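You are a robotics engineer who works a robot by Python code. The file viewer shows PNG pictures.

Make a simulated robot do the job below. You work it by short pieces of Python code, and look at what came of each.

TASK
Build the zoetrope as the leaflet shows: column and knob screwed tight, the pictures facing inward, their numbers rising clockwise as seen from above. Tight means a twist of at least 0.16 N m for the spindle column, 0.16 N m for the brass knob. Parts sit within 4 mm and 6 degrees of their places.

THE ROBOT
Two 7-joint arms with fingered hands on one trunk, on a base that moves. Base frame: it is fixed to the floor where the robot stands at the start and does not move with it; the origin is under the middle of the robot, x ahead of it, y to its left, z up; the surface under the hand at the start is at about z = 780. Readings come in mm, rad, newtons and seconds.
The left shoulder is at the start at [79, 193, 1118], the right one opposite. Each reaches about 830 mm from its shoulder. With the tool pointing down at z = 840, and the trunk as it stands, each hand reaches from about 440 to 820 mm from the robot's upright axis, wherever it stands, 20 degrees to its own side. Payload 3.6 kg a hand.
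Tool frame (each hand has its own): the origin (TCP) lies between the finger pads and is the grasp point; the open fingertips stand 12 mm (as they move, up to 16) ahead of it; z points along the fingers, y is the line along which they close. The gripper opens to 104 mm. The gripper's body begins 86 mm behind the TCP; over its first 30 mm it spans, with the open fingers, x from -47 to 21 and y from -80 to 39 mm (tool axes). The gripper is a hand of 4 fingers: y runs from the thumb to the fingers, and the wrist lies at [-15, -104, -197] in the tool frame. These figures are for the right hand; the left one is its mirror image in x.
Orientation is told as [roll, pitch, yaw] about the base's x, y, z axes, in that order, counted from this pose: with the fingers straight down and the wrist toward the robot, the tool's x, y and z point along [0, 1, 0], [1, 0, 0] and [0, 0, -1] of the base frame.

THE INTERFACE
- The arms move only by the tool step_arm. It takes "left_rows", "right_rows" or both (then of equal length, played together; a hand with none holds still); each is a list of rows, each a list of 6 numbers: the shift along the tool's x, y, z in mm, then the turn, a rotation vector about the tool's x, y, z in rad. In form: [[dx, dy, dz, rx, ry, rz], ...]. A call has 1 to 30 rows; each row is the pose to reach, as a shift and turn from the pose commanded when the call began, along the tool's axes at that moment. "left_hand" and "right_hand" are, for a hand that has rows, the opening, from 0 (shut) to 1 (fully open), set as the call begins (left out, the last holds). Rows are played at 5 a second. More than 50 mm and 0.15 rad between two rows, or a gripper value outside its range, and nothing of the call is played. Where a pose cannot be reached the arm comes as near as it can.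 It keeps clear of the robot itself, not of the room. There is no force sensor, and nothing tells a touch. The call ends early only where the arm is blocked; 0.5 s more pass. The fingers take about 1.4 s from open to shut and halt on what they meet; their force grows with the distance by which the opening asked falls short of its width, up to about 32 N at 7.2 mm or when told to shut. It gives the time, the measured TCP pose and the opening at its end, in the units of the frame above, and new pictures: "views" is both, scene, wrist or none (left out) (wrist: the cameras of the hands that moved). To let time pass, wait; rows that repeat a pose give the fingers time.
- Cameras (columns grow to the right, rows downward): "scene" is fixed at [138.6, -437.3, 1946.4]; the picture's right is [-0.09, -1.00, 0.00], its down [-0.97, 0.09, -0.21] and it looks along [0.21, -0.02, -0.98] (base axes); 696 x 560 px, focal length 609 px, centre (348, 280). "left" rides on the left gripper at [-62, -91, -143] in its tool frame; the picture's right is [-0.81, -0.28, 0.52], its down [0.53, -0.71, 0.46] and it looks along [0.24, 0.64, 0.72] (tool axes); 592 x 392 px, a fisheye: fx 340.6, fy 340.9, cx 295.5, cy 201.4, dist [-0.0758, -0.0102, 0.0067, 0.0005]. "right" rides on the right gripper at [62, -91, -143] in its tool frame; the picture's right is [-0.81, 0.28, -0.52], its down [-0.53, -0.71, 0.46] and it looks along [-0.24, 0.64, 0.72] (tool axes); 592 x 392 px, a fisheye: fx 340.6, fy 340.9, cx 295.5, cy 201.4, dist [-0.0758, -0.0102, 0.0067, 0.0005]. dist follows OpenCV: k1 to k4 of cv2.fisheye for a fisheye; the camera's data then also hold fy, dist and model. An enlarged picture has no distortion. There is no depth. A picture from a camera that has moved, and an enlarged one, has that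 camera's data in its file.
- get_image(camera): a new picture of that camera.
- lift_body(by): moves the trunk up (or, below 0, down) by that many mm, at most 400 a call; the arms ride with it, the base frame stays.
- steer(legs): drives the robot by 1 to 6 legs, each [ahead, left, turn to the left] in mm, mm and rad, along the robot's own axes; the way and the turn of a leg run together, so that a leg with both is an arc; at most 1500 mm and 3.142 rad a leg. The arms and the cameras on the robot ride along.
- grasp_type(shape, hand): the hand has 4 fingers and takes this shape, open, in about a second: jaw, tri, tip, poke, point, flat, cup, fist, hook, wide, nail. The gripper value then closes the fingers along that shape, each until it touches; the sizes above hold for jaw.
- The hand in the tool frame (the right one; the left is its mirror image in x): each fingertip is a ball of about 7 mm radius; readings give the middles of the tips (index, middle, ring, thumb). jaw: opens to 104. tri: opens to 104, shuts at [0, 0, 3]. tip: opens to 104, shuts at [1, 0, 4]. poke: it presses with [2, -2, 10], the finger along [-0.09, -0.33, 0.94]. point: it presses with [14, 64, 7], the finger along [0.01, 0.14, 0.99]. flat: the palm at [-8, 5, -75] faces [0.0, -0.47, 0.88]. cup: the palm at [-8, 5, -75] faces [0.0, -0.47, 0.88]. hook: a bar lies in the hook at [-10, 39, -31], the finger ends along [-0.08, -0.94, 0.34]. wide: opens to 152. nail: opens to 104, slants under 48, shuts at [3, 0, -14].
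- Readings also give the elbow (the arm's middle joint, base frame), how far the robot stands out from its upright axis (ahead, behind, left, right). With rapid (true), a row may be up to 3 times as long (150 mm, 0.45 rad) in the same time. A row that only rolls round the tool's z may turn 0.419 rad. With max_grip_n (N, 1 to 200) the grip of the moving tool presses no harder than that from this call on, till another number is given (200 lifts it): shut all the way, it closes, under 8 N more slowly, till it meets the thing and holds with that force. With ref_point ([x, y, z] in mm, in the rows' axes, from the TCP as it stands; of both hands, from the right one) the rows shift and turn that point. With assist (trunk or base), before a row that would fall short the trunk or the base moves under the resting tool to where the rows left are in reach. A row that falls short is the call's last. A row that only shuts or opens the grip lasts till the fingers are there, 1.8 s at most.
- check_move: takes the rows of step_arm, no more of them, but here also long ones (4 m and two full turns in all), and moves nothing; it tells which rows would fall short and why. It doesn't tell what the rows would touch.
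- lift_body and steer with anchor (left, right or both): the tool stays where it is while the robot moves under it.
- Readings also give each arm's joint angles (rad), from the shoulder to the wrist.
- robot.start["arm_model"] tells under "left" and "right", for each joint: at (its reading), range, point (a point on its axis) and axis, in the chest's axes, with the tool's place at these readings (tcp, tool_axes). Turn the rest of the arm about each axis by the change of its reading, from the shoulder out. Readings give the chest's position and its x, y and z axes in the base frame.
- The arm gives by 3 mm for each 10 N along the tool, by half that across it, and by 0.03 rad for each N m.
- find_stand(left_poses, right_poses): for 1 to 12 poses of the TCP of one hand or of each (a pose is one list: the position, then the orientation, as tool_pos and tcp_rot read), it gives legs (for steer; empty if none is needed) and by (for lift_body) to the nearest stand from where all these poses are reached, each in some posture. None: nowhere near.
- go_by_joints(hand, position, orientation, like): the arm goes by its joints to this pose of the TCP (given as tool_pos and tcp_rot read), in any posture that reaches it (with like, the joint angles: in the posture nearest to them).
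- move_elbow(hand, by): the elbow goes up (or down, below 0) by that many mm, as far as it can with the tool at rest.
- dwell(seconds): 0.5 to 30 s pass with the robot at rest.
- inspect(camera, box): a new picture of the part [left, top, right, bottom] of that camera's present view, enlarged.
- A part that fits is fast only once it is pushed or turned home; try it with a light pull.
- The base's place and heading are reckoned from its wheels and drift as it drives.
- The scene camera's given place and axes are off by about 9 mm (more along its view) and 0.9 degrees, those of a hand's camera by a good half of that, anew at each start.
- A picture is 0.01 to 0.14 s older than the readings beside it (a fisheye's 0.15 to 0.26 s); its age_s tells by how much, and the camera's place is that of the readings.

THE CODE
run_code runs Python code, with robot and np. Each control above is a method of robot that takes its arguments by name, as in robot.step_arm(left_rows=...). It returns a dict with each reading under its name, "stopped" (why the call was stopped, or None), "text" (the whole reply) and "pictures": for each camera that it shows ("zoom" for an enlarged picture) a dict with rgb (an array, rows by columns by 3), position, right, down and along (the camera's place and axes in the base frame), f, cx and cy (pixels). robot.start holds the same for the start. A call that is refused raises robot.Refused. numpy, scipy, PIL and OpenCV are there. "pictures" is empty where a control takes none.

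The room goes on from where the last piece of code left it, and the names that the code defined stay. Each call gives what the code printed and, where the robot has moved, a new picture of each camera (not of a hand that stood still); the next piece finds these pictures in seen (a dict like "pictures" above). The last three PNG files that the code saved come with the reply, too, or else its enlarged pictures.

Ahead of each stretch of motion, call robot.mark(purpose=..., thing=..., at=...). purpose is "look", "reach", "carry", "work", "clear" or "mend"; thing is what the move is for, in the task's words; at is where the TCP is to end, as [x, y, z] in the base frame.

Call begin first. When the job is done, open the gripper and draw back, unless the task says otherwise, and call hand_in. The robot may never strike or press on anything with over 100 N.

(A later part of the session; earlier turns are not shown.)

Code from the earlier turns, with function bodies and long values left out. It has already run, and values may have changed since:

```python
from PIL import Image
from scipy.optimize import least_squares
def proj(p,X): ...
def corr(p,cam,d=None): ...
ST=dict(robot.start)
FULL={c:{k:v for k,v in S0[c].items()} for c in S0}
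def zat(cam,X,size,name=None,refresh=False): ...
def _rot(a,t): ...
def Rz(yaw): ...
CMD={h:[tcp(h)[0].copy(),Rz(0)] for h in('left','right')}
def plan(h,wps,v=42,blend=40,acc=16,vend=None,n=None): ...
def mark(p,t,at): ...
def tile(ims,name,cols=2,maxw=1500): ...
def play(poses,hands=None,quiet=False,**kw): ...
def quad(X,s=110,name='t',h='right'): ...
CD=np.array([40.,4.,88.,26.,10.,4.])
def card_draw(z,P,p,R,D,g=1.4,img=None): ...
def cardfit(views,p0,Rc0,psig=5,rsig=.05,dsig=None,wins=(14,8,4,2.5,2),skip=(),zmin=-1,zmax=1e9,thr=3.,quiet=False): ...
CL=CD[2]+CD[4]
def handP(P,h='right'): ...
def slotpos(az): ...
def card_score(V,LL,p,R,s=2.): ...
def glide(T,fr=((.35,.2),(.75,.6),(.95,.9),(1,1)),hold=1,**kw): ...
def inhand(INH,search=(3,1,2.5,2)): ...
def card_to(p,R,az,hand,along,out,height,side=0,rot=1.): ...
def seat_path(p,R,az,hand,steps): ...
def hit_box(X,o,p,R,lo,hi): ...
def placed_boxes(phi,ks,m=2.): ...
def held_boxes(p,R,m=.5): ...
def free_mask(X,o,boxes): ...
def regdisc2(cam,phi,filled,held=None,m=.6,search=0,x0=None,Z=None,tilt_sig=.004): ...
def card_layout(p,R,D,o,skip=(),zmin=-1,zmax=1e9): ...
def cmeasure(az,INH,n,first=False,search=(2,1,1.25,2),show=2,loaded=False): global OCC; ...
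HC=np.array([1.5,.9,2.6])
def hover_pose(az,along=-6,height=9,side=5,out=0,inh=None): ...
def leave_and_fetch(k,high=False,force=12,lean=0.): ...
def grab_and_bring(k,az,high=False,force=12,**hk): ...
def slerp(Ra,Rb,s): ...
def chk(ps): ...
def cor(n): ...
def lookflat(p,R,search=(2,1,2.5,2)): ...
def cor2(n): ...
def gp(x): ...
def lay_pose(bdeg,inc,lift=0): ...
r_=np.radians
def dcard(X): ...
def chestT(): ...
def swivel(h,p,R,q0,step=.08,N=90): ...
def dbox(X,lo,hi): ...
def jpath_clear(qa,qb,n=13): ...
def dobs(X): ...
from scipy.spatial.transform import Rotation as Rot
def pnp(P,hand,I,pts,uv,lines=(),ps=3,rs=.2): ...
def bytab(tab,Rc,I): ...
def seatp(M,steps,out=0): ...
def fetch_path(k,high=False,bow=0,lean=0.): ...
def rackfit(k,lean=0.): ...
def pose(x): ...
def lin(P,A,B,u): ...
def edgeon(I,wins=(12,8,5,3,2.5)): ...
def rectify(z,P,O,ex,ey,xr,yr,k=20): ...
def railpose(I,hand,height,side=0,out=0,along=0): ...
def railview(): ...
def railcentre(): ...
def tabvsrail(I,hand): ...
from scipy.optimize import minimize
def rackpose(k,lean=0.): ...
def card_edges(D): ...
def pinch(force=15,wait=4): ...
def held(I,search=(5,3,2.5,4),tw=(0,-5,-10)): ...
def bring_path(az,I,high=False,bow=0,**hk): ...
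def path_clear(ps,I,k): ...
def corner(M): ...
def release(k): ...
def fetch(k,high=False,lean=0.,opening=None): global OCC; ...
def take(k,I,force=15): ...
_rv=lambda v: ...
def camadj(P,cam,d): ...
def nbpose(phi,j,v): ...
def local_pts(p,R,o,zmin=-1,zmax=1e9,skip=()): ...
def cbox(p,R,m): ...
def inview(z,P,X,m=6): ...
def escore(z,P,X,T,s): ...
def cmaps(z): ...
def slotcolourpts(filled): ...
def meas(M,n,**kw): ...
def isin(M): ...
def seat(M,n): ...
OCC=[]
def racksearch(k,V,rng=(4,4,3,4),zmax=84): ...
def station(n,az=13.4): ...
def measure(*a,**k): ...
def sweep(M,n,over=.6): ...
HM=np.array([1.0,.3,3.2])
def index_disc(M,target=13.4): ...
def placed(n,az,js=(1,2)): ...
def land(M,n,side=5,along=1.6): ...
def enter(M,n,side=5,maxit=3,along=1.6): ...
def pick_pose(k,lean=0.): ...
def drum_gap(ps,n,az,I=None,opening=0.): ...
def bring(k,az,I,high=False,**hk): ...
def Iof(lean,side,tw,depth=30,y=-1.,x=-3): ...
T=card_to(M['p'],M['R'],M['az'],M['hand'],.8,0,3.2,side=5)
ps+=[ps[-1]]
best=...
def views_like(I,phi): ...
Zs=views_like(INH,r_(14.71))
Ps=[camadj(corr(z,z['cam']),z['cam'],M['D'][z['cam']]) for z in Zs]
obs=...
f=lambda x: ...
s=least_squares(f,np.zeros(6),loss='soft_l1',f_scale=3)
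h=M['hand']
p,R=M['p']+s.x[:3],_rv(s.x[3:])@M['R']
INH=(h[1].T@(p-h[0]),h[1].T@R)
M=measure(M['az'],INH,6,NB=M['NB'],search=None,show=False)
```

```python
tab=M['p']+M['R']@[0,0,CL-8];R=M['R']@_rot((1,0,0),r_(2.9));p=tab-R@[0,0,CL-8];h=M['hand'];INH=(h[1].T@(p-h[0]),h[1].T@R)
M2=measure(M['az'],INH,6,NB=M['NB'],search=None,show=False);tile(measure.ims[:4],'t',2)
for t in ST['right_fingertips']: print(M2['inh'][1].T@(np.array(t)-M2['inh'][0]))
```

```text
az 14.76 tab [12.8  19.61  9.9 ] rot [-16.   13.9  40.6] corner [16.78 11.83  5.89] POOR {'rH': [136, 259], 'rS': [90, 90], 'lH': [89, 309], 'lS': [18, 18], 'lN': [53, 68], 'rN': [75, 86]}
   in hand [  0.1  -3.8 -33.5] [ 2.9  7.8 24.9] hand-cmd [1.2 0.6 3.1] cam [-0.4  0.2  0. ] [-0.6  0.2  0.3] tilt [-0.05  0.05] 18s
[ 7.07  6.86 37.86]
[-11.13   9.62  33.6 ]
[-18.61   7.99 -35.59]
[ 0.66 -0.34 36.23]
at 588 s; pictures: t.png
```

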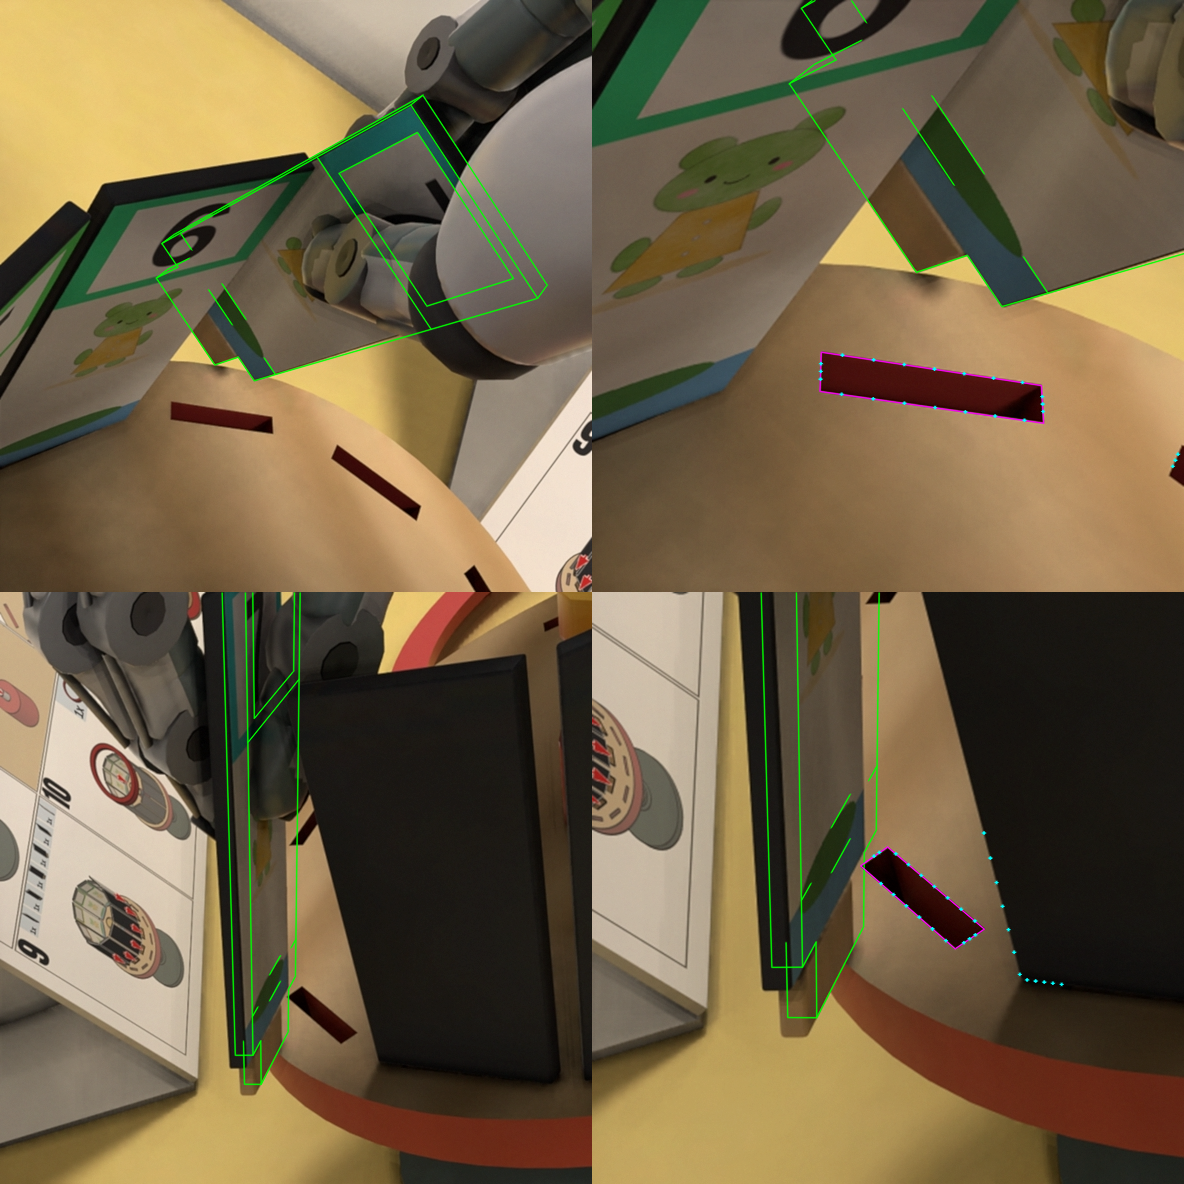

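```python
def fit4(M,I,n):
    global OCC
    Zs=views_like(I,M['az']);V=[(z,camadj(corr(z,z['cam']),z['cam'],M['D'][z['cam']])) for z in Zs];h=M['hand'];p=h[0]+h[1]@I[0];R=h[1]@I[1]
    OCC=[cbox(*nbpose(M['az'],j,M['NB'].get(j,np.zeros(6))),1.) for j in range(1,n+1)]
    LL=[card_layout(p,R,CD,P['position']) for z,P in V];o=V[0][1]['position'];c=p+R@[0,0,45];u=(c-o)/np.linalg.norm(c-o)
    def pose(v): W=_rv(np.radians(v[3:]));return c+v[:3]-W@R@[0,0,45],W@R
    C=sorted([np.r_[u*d,0,0,0] for d in np.arange(-7,7.1,.5)],key=lambda v:-card_score(V[2:],LL[2:],*pose(v),s=3.))[:3];best=None
    for v in C:
        for s_ in(4.,2.): v=minimize(lambda v:-card_score(V,LL,*pose(v),s=s_),v,method='Nelder-Mead',options=dict(initial_simplex=np.r_[[v],v+np.diag([.8,.8,.8,1,1,1.5])],maxfev=400)).x
        pp,RR,_=cardfit(V,*pose(v),psig=2,rsig=.03,wins=(4,3,2.5,2),thr=2)
        if best is None or cardfit.q[0]>best[0][0]: best=(cardfit.q,pp,RR)
    q,p,R=best;OCC=[];I=(h[1].T@(p-h[0]),h[1].T@R);print('in hand',I[0],np.degrees(Rot.from_matrix(I[1]).as_rotvec()),q);tile([card_draw(z,P,p,R,CD) for z,P in V],'t',2);return I,p,R
INH,p,R=fit4(M2,M2['inh'],6)
for t in ST['right_fingertips']: print(INH[1].T@(np.array(t)-INH[0]))
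M=dict(M2);M.update(p=p,R=R,inh=INH);print(corner(M))
```

```text
in hand [ -1.39  -0.6  -29.88] [ 4.33  7.7  24.52] (np.int64(358), 398, 1016)
[ 7.72  3.87 34.37]
[-10.52   6.45  30.18]
[-18.47   3.18 -38.9 ]
[ 1.33 -3.4  32.96]
[15.32 13.34  2.78]
at 588 s; pictures: t.png
```

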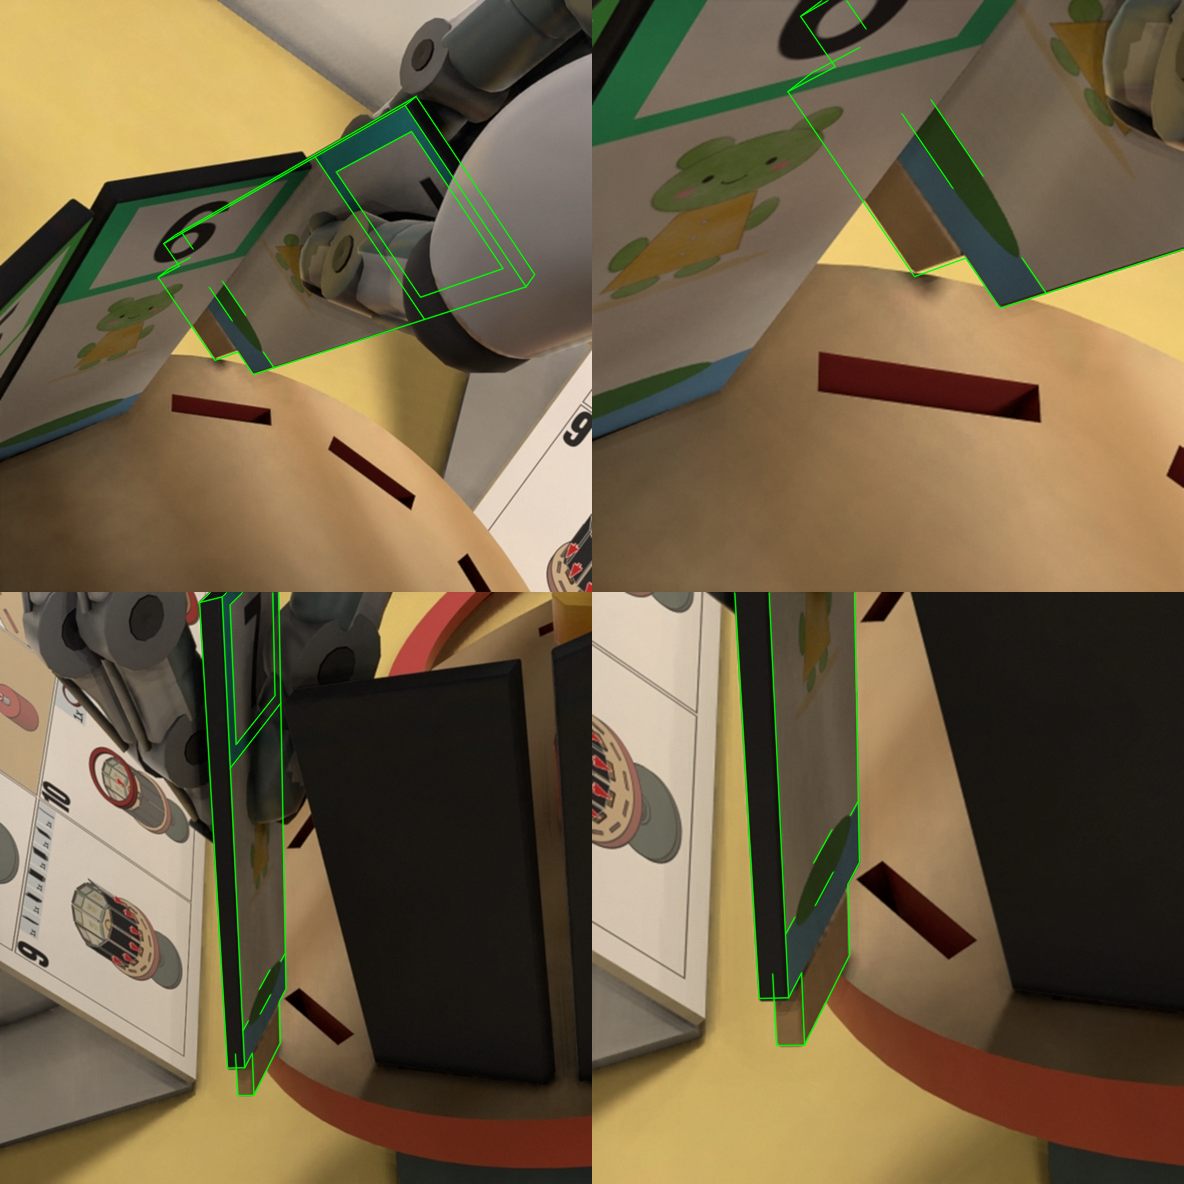

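```python
In=(np.array([-1,.8,-29.8]),Rot.from_rotvec(np.radians([5.5,3,3])).as_matrix())
ph,Rh=hover_pose(M['az'],along=-2,height=3,side=3,inh=In);ph=ph+HC-HM
top=ph+HM+Rh@INH[0];Rc=Rh@INH[1];print([np.round(Rz(M['az']).T@(top+Rc@[sx*12.9,0,CL]-slotpos(M['az'])),1) for sx in(1,-1)])
pc,Rc_=CMD['right'];ps=plan('right',[((pc+ph)/2+[0,0,3],slerp(Rc_,Rh,.5)),(ph,Rh)],v=26,acc=11,vend=5);print(len(ps),chk(ps),drum_gap(ps,6,M['az'],INH))
mark('mend','card 7',ph);play({'right':ps+[ps[-1]]*2},{'right':0},max_grip_n=9);print(ST['right_fingertips'])
a,b,c=quad(ph+[0,0,-30],130)
```

```text
[array([18.8,  7.7, -5.9]), array([-5. , -1.6, -2. ])]
8 every row is in reach (np.float64(7.7), 'row 8 of 8, neighbour 1')
right t 590.1 pos [ 620.3 -191.8  968.4] rpy [-0.3 -5.7 17.6] meas-cmd [-0.44 -0.06  0.08] mrad [-1.6 -3.4  0.2] w 0.1
[[8.4, 3.0, 4.2], [-10.0, 4.3, 3.4], [-25.0, -3.7, -65.9], [-1.8, -5.4, 1.6]]
at 590 s; pictures: scene, right, t.png
```

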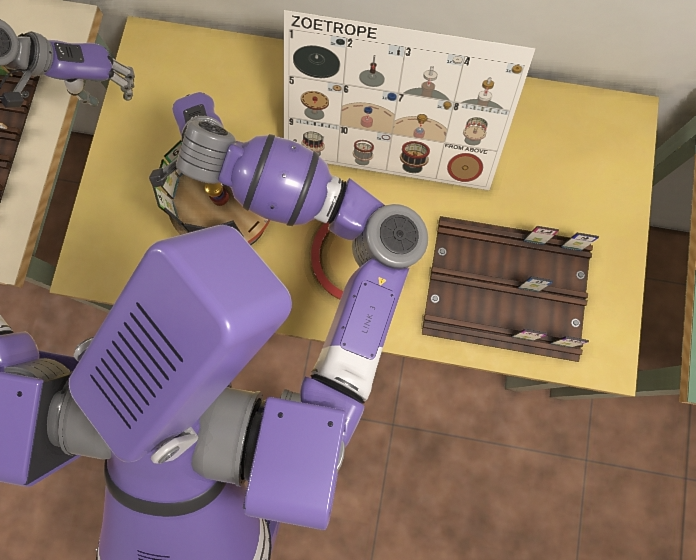

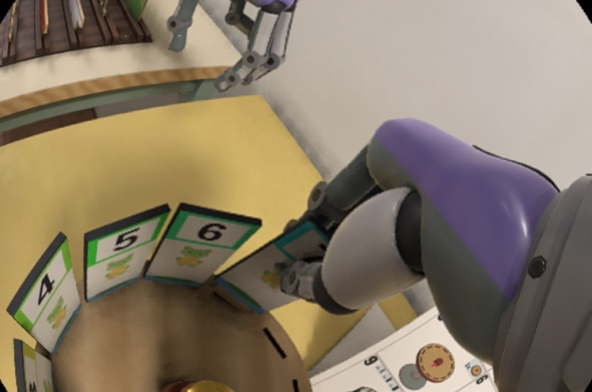

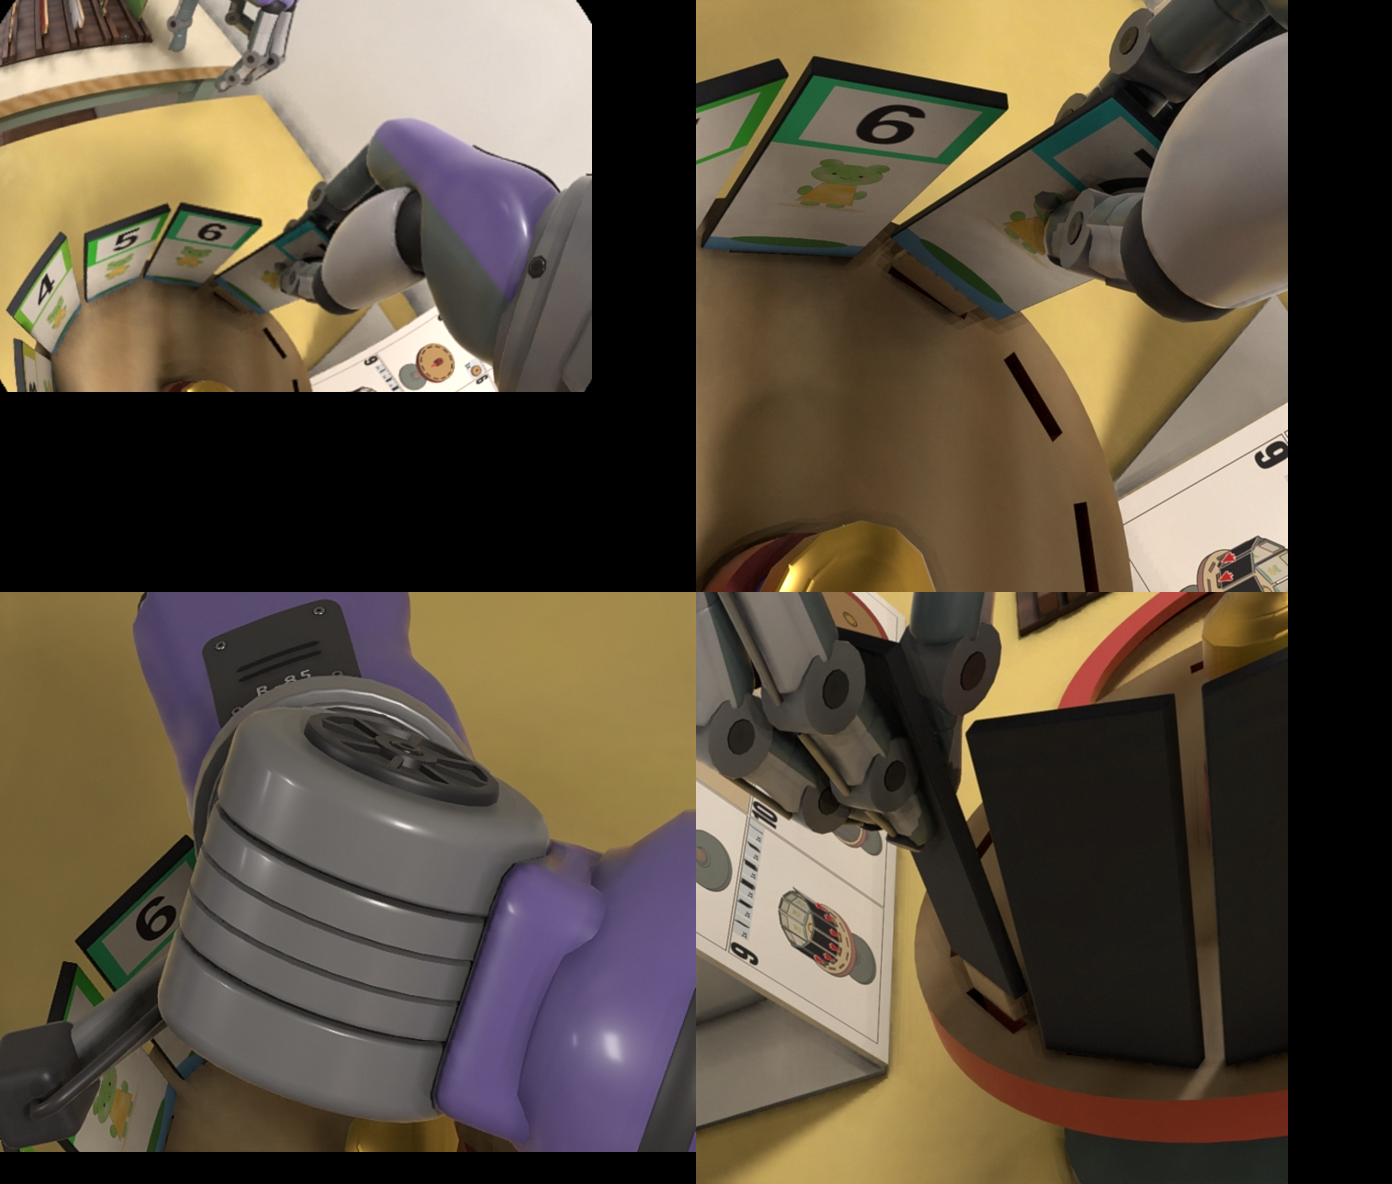

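```python
INH=held(Iof(6,7,0,depth=29,y=-1,x=0),search=(6,3,5,4),tw=(0,-4,4))
M=measure(M['az'],INH,6,NB=M['NB'],search=(2,1,1.25,2))
```

```text
in hand [ -3.71   1.42 -30.69] [6.87 7.08 5.57] (np.int64(166), 187, 291)
az 14.81 tab [ 2.34 -1.03  3.87] rot [2.1 6.8 2.1] corner [ 2.99 -1.53  2.35] ok {'rH': [222, 389], 'rS': [44, 44], 'lH': [194, 261], 'lS': [16, 17], 'lN': [47, 72], 'rN': [121, 145]}
   in hand [ -4.    1.9 -30. ] [7.  7.2 5.6] hand-cmd [1.8 0.9 3.1] cam [0.2 0.9 0.3] [ 0.6  1.  -0.3] tilt [-0.03 -0.02] 19s
at 590 s; pictures: t.png
```

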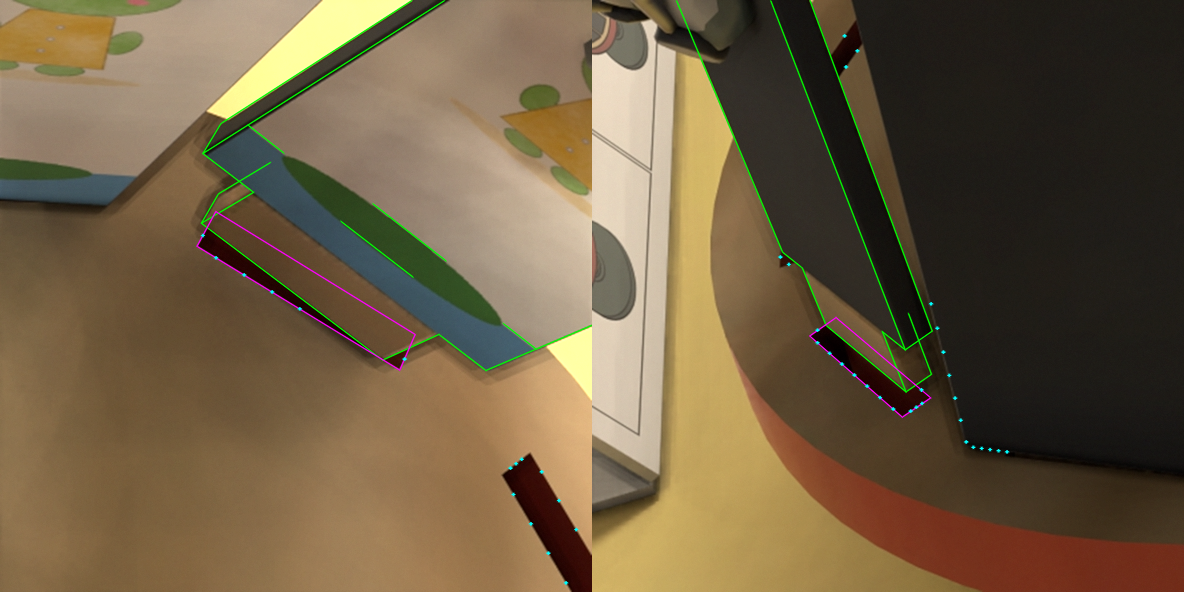

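```python
def meas(M,n,**kw):
    kw.setdefault('search',(2,1,1.25,2));M2=measure(M['az'],M['inh'],n,NB=M['NB'],**kw)
    if M2['Q'].get('rH',[0])[0]<175:
        I=held(M['inh'],search=(6,3,2.5,4),tw=(0,-6,6,-12,12));kw['search']=(2,1,1.25,2);M3=measure(M2['az'] if abs(M2['az']-M['az'])<.05 else M['az'],I,n,NB=M['NB'],**kw)
        if M3['Q'].get('rH',[0])[0]>=M2['Q'].get('rH',[0])[0]: M2=M3
    return M2
mark('work','card 7',CMD['right'][0]+[0,2,-15])
M=land(M,6);print(ST['right_fingertips'],isin(M))
```

```text
az 15.76 tab [ 1.84  0.12 -0.73] rot [-0.3  5.9  2.2] corner [ 2.47 -0.36 -2.06] ok {'rH': [195, 353], 'rS': [42, 42], 'lH': [147, 227], 'lS': [2, 4], 'lN': [50, 73], 'rN': [126, 156]}
   in hand [ -3.9   2.1 -29.8] [7.1 7.6 6.9] hand-cmd [1.2 0.9 1.9] cam [ 0.   0.7 -0.1] [-0.3  0.5  0.2] tilt [ 0.05 -0.02] 23s
[[8.4, 3.0, 4.2], [-10.0, 4.3, 3.4], [-25.0, -3.7, -65.9], [-1.4, -5.8, 3.1]] True
at 591 s; pictures: scene, right, t.png
```

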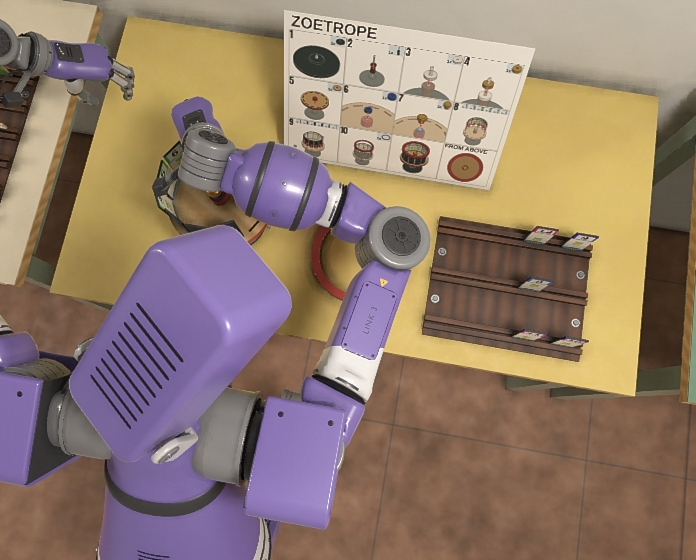

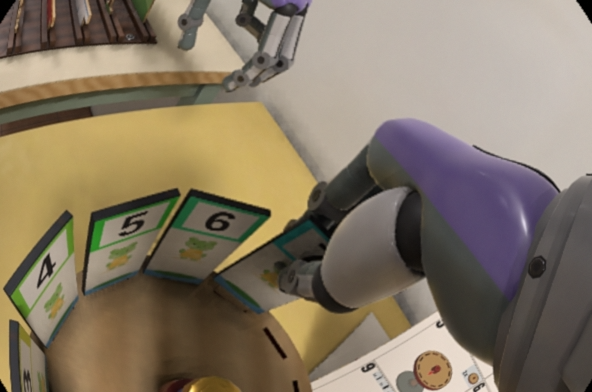

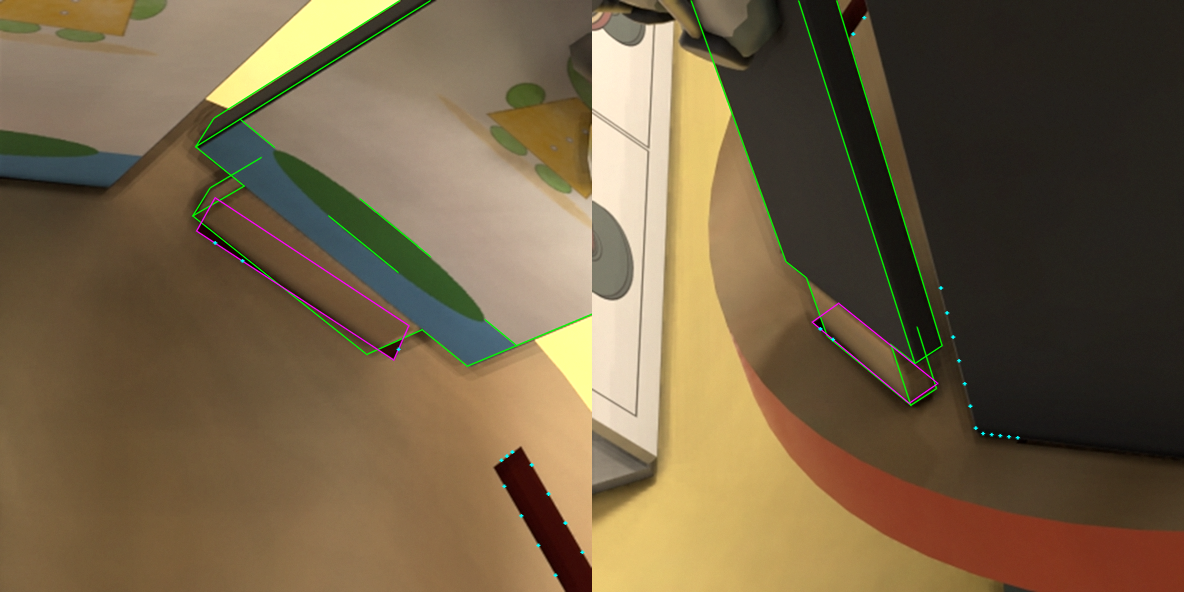

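```python
M=seat(M,6);print(ST['right_fingertips'])
```

```text
az 15.37 tab [  0.25   0.09 -10.55] rot [-0.4  0.3  0.6] corner [  0.8   -0.03 -10.62] ok {'rH': [178, 310], 'rS': [35, 35], 'lH': [100, 152], 'lN': [52, 63], 'rN': [128, 139]}
   in hand [ -3.9   2.  -29.5] [6.6 7.6 7.9] hand-cmd [0.5 0.9 3.4] cam [0.2 0.8 0.6] [-0.   0.7  0.6] tilt [ 0.41 -0.12] 24s
[[8.1, 2.4, 3.3], [-10.0, 4.3, 3.4], [-25.0, -3.7, -65.9], [-1.4, -5.8, 3.1]]
at 593 s; pictures: scene, right, t.png
```

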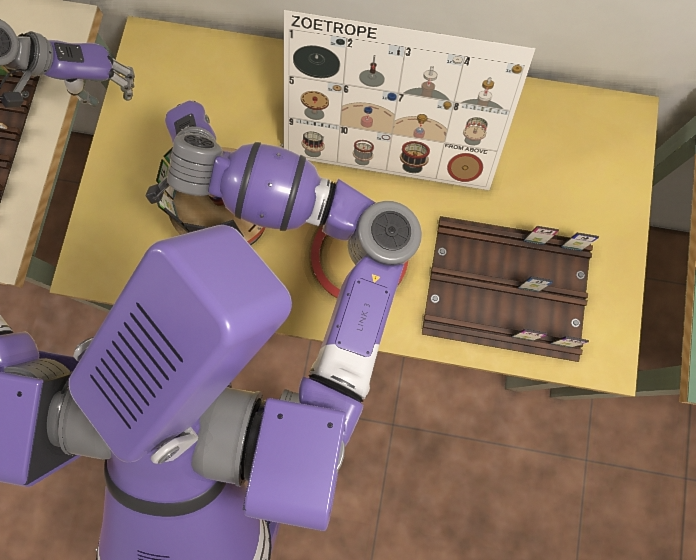

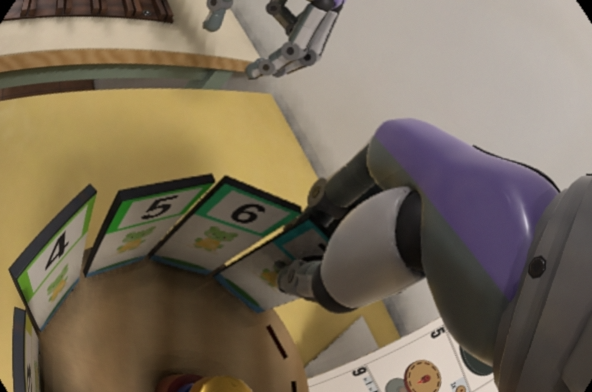

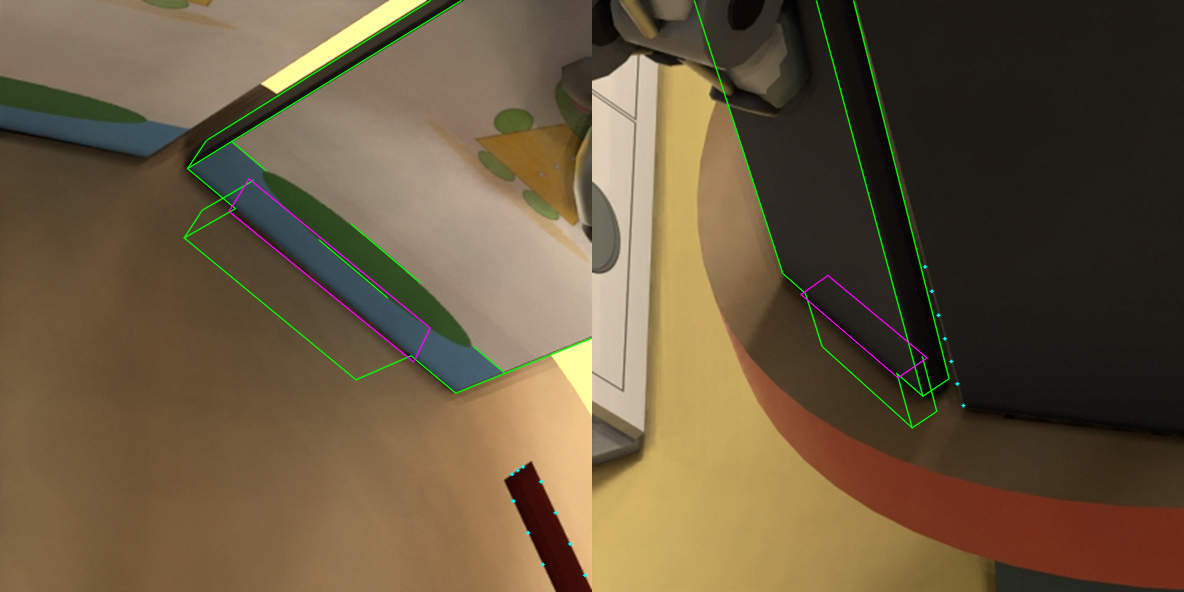

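```python
INH0=(np.array([.3,1.2,-27.]),Rot.from_rotvec(np.radians([6.3,0,0])).as_matrix())
index_disc(M);release(7);print(ST['right_fingertips'])
ps=fetch_path(8,False,0,0)[:-1];print(drum_gap(ps,7,r_(13.4),None,opening=13)[0], drum_gap(ps[4:],7,r_(13.4),None,opening=13))
```

```text
[[8.9, 19.3, 3.7], [-9.0, 18.7, 4.1], [-25.0, -6.4, -56.3], [0.2, -20.0, 2.5]]
7.2 (np.float64(-1.4), 'row 1 of 17, neighbour 1')
at 597 s; pictures: scene, right
```

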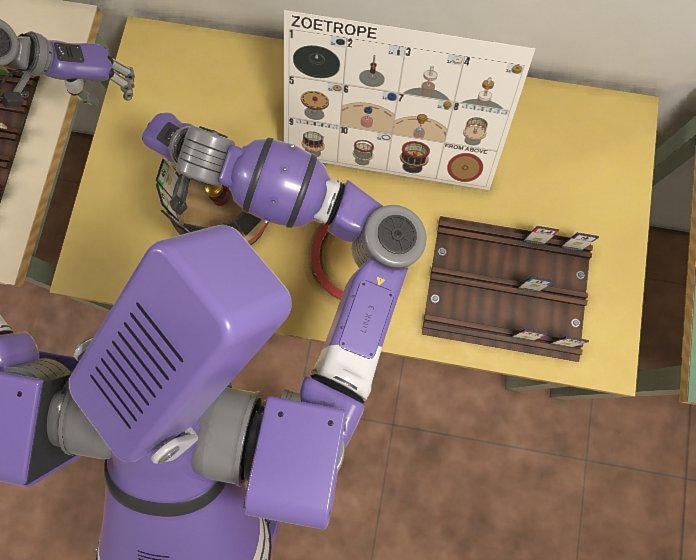

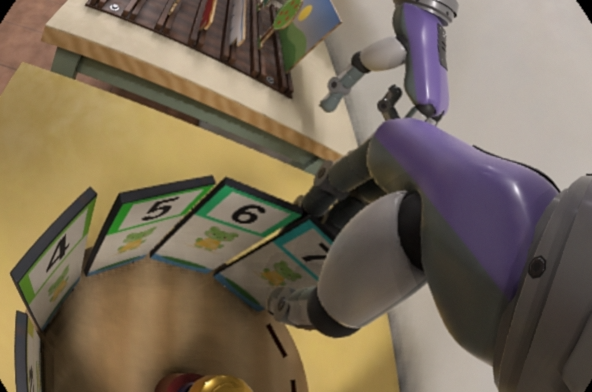

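```python
I=fetch(8);AZ=station(7);placed(7,AZ);tile([rackpose.im]+placed.ims,'u',3)
```

```text
elbow [-30.1, -645.4, 1133.1] rows 21
card 8 off [ 0.5 -0.9  0.5] rot [-0.18  0.1   0.12] (np.int64(171), 181, 249) in hand [ -0.02   1.02 -26.67] [6.09 0.33 0.85]
disc [ 535.59 -206.03  897.73] [ 0.14  0.1  14.21] (40, 40)
standing cards (lean, side, along, down) {1: array([-0. , -0. ,  0.3, -0. ]), 2: array([-0.7,  0.1, -0. , -0.2])}
tile scale 0.8446
at 601 s; pictures: scene, right, u.png
```

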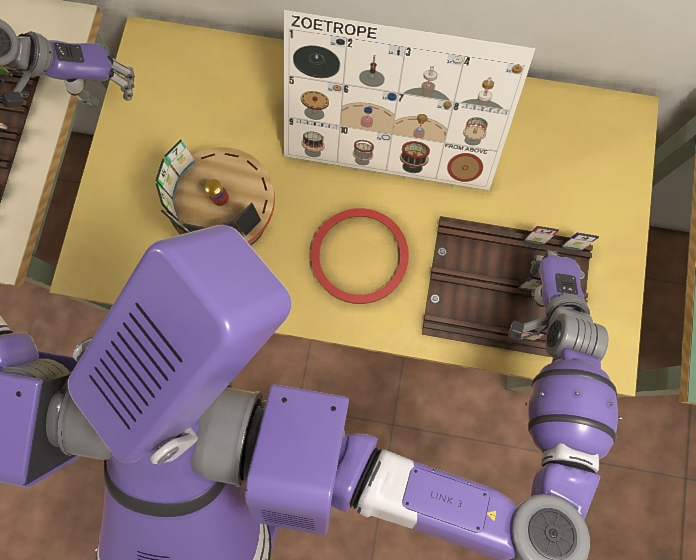

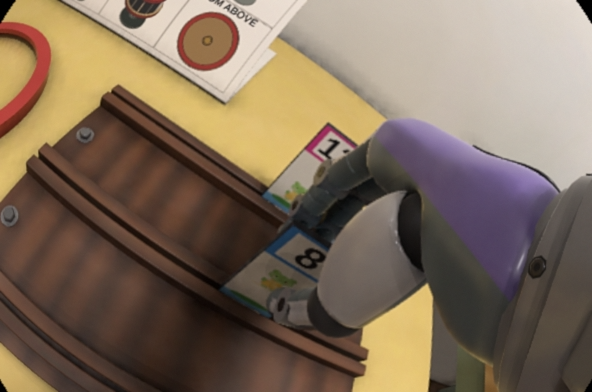

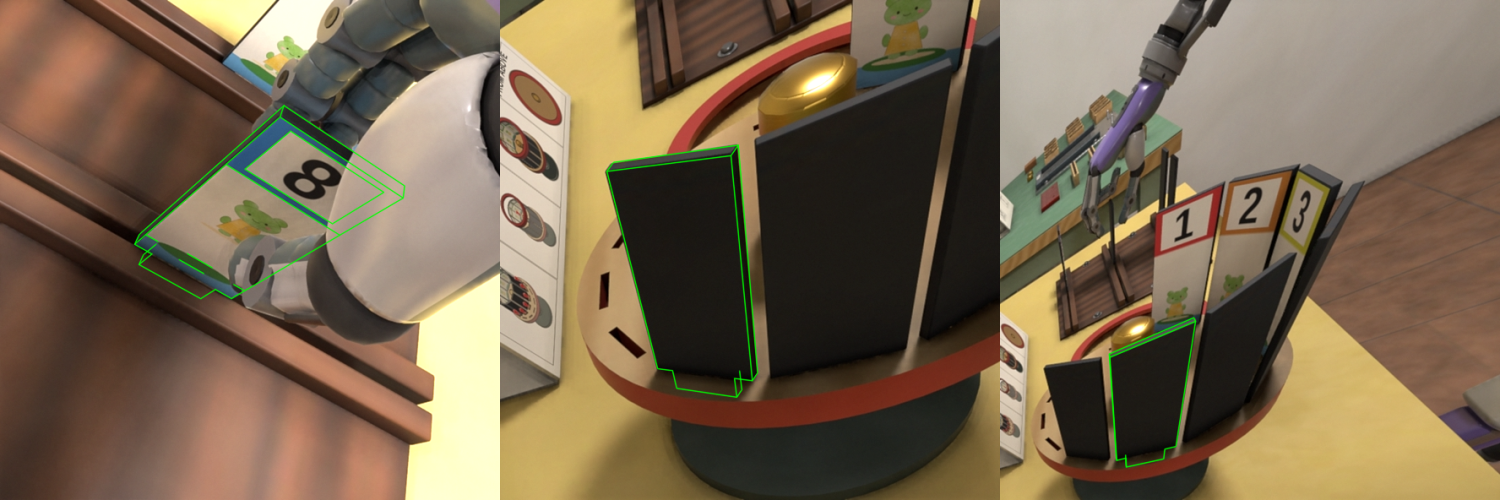

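```python
def take(k,I,force=9):
    pinch(force,2);p0,Rc_=CMD['right'];mark('carry','card %d'%k,p0+[0,0,24])
    play({'right':[(p0+[0,0,d],Rc_) for d in(2,8,16,24)]},quiet=True);print('lifted ',ST['right_fingertips'])
    I2=held(I,tw=(0,-5,5,-10,10));rv=np.degrees(Rot.from_matrix(I2[1]).as_rotvec());take.I=I2
    assert held.q[0]>150 and abs(rv[2])<7 and I2[0][2]<-20,'grip not as expected'
    return I2
INH=take(8,I);Image.fromarray(held.im).save('u.png')
```

```text
closed  [[9.1, 6.0, 3.5], [-7.4, 6.3, 4.4], [-25.0, -6.9, -60.8], [0.2, -8.9, 1.9]]
settled [[7.3, 6.2, 4.1], [-8.4, 6.6, 3.7], [-24.9, -5.5, -64.9], [-0.3, -10.3, 3.0]]
lifted  [[8.8, 5.7, 4.9], [-9.3, 5.2, 4.2], [-24.1, -3.9, -65.4], [-0.3, -10.3, 3.0]]
in hand [ -0.88   1.2  -27.64] [5.93 1.36 2.87] (np.int64(189), 202, 290)
at 605 s; pictures: scene, right, u.png
```

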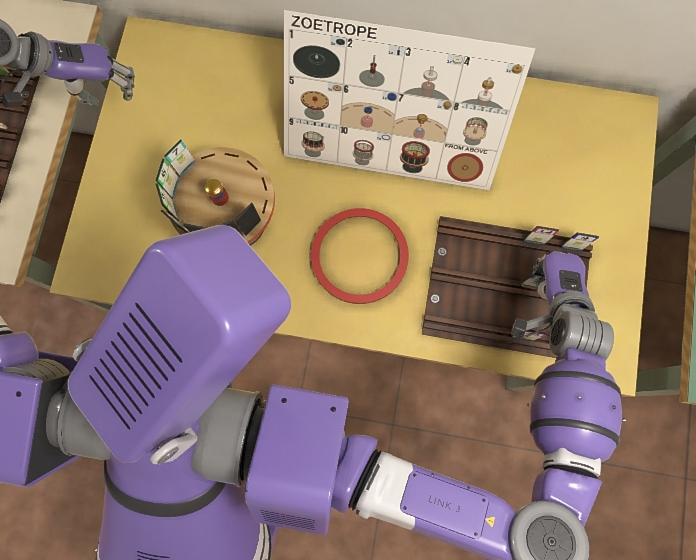

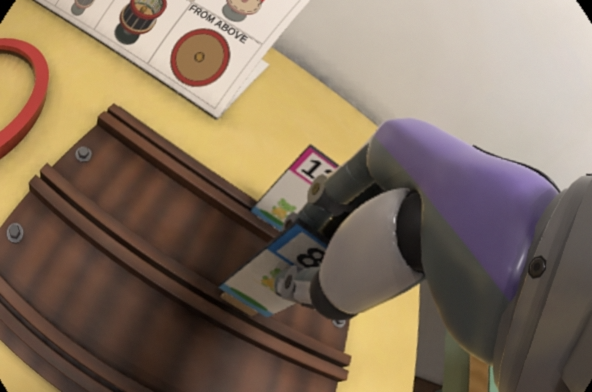

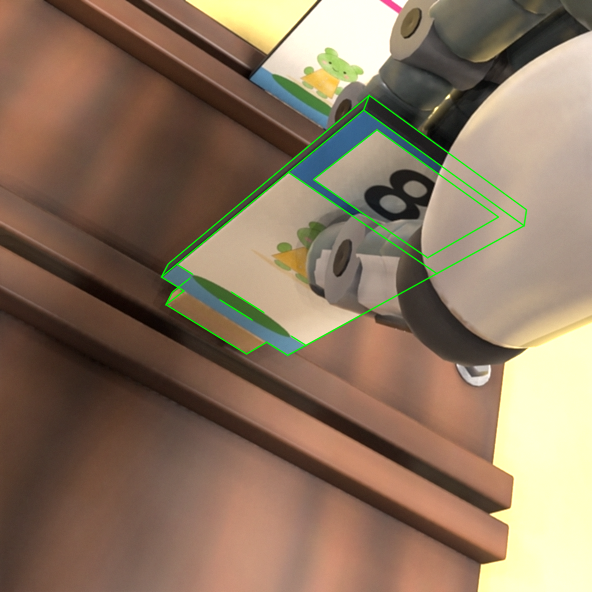

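```python
def arrive(az,I,n):
    M=measure(az,I,n,search=(4,3,2.5,4))
    if M['Q'].get('rH',[0])[0]<190:
        I=held(I,search=(6,3,2.5,4),tw=(0,-6,6,-12,12));M=measure(az,I,n,search=(2,1,1.25,2))
    return M
bring(8,AZ,INH,along=0,height=5,side=5)
M=arrive(AZ,INH,7)
mark('work','card 8',CMD['right'][0]+[0,2,-15])
M,ok=enter(M,7);print(ok)
```

```text
bow 0 rows 23 gap to rack cards 87.9 to standing cards (np.float64(44.4), 'row 19 of 19, neighbour 1') (np.float64(4.4), 'row 22 of 23, neighbour 1')
[[8.8, 5.7, 4.9], [-9.3, 5.2, 4.2], [-24.1, -3.9, -65.4], [-0.8, -9.9, 2.2]] [379.1, -501.2, 1082.8]
az 14.28 tab [-1.77 -1.02  2.82] rot [-0.3  2.8 -0.6] corner [-1.21 -0.88  2.19] ok {'rH': [235, 391], 'rS': [39, 39], 'lH': [158, 217], 'lS': [12, 12], 'lN': [39, 53], 'rN': [122, 140]}
   in hand [ -0.6   0.7 -24.4] [ 5.5 -0.1  2.7] hand-cmd [-0.2  1.8  3.9] cam [ 0.4 -0.3  1.1] [ 0.2 -0.2  1.2] tilt [ 0.01 -0.06] 21s
az 14.39 tab [ 0.51  0.34 -0.74] rot [0.2 4.8 0.7] corner [ 1.11  0.19 -1.82] ok {'rH': [213, 353], 'rS': [37, 40], 'lH': [167, 227], 'lN': [36, 53], 'rN': [123, 140]}
   in hand [ -0.1   0.5 -24.4] [ 5.4 -0.9  3.1] hand-cmd [0.7 1.3 2.7] cam [-0.3  0.5 -0.6] [-0.2  0.5 -0.8] tilt [-0.01  0.04] 25s
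True
at 613 s; pictures: scene, right, t.png
```

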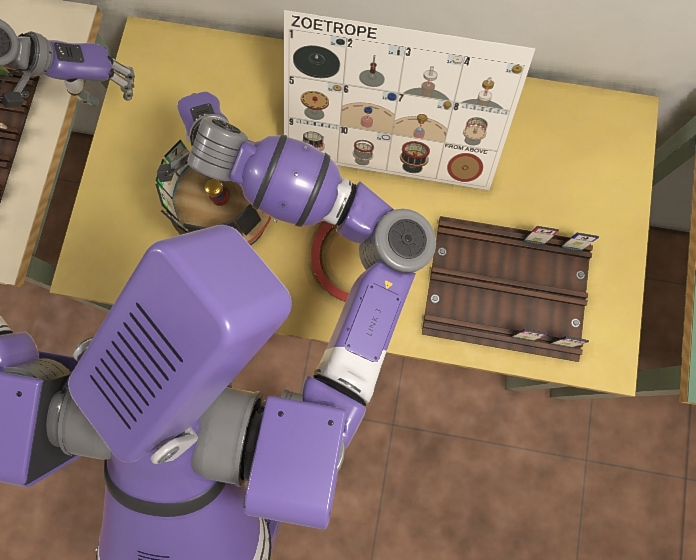

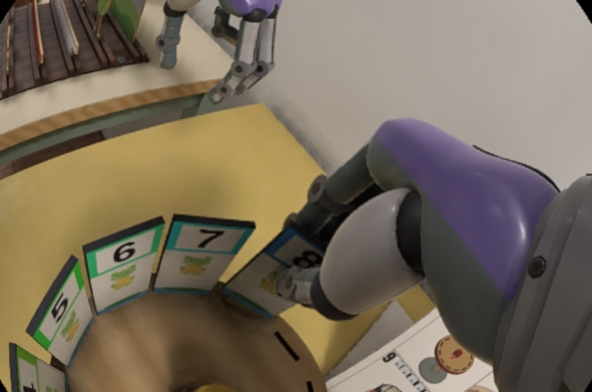

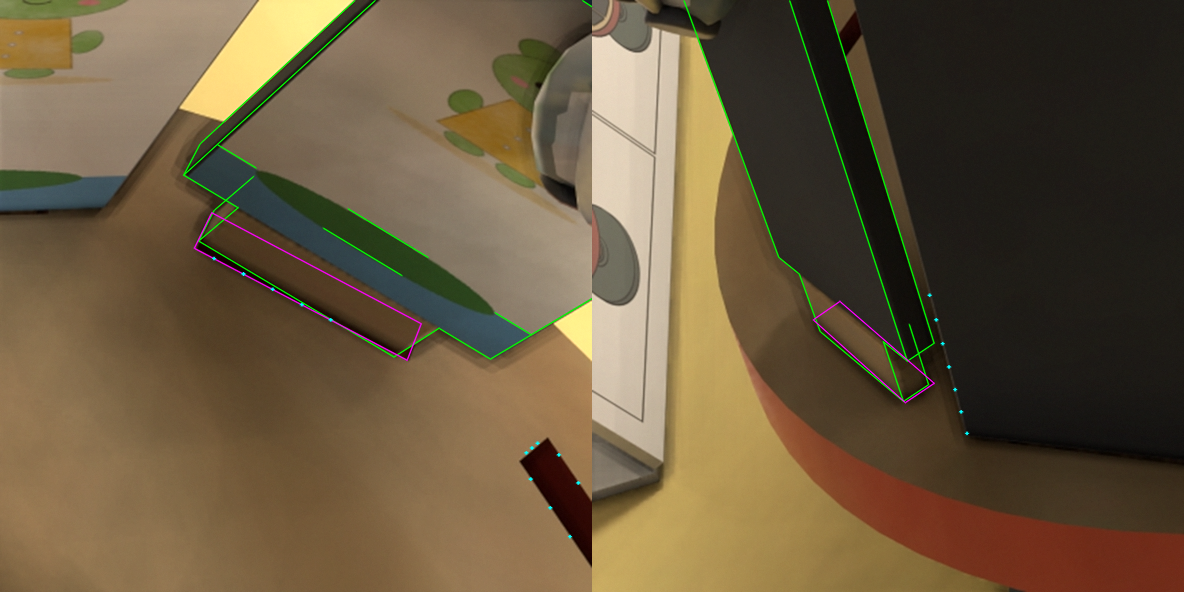

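```python
def fetch(k,high=False,lean=0.):
    b0={2:30,5:70}.get(k,0)
    for bow in(b0,b0+40,b0+80):
        ps=fetch_path(k,high,bow,lean)[:-1]
        if chk(ps).startswith('every'): break
    else: raise Exception(chk(ps))
    g=drum_gap(ps,k-1,r_(13.4),None,opening=13);print('gap to standing cards',g);assert g[0]>4
    mark('reach','card %d'%k,ps[-1][0]);play({'right':ps},quiet=True);print('elbow',ST['right_elbow'],'rows',len(ps))
    global OCC
    OCC=[];p,R,hand=rackpose(k);return (hand[1].T@(p-hand[0]),hand[1].T@R)
M=seat(M,7);assert M['ok'] and M['e'][2]<-9.3
index_disc(M);release(8)
I=fetch(9,high=True);AZ=station(8);placed(8,AZ);tile([rackpose.im]+placed.ims,'u',3)
```

```text
az 13.62 tab [ -0.44   0.08 -10.7 ] rot [ 0.6  0.4 -0.6] corner [  0.12   0.21 -10.78] ok {'rH': [174, 312], 'rS': [37, 37], 'lH': [113, 147], 'lN': [41, 53], 'rN': [115, 140]}
   in hand [ -0.3   1.7 -23.7] [ 6.6 -1.   3.3] hand-cmd [1.1 0.3 4.3] cam [-0.1  0.2  1. ] [-0.4  0.   1.2] tilt [ 0.39 -0.  ] 21s
in hand [ -0.01   1.1  -24.55] [ 6.43 -0.93  3.13] (np.int64(145), 159, 290)
az 13.66 tab [ -0.42   0.02 -10.62] rot [ 0.7  0.4 -0.6] corner [  0.13   0.15 -10.71] ok {'rH': [172, 312], 'rS': [35, 35], 'lH': [114, 148], 'lN': [42, 53], 'rN': [119, 140]}
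   in hand [ -0.4   1.7 -23.6] [ 6.6 -1.   3.4] hand-cmd [1.1 0.3 4.5] cam [-0.1  0.2  1.1] [-0.4 -0.   1.4] tilt [0.54 0.03] 20s
gap to standing cards (np.float64(7.8), 'row 2 of 22, neighbour 1')
elbow [79.2, -672.7, 1086.9] rows 22
card 9 off [ 3.4 -1.8 -0.3] rot [-0.08  0.34  0.59] (np.int64(176), 186, 249) in hand [  1.05  -0.56 -27.39] [5.99 0.5  1.06]
disc [ 535.26 -206.01  897.71] [ 0.13  0.12 12.93] (39, 39)
standing cards (lean, side, along, down) {1: array([-0.1,  0.1,  0.1,  0. ]), 2: array([-0.7, -0.2, -0. ,  0.1])}
tile scale 0.8446
at 623 s; pictures: scene, right, t.png, u.png
```

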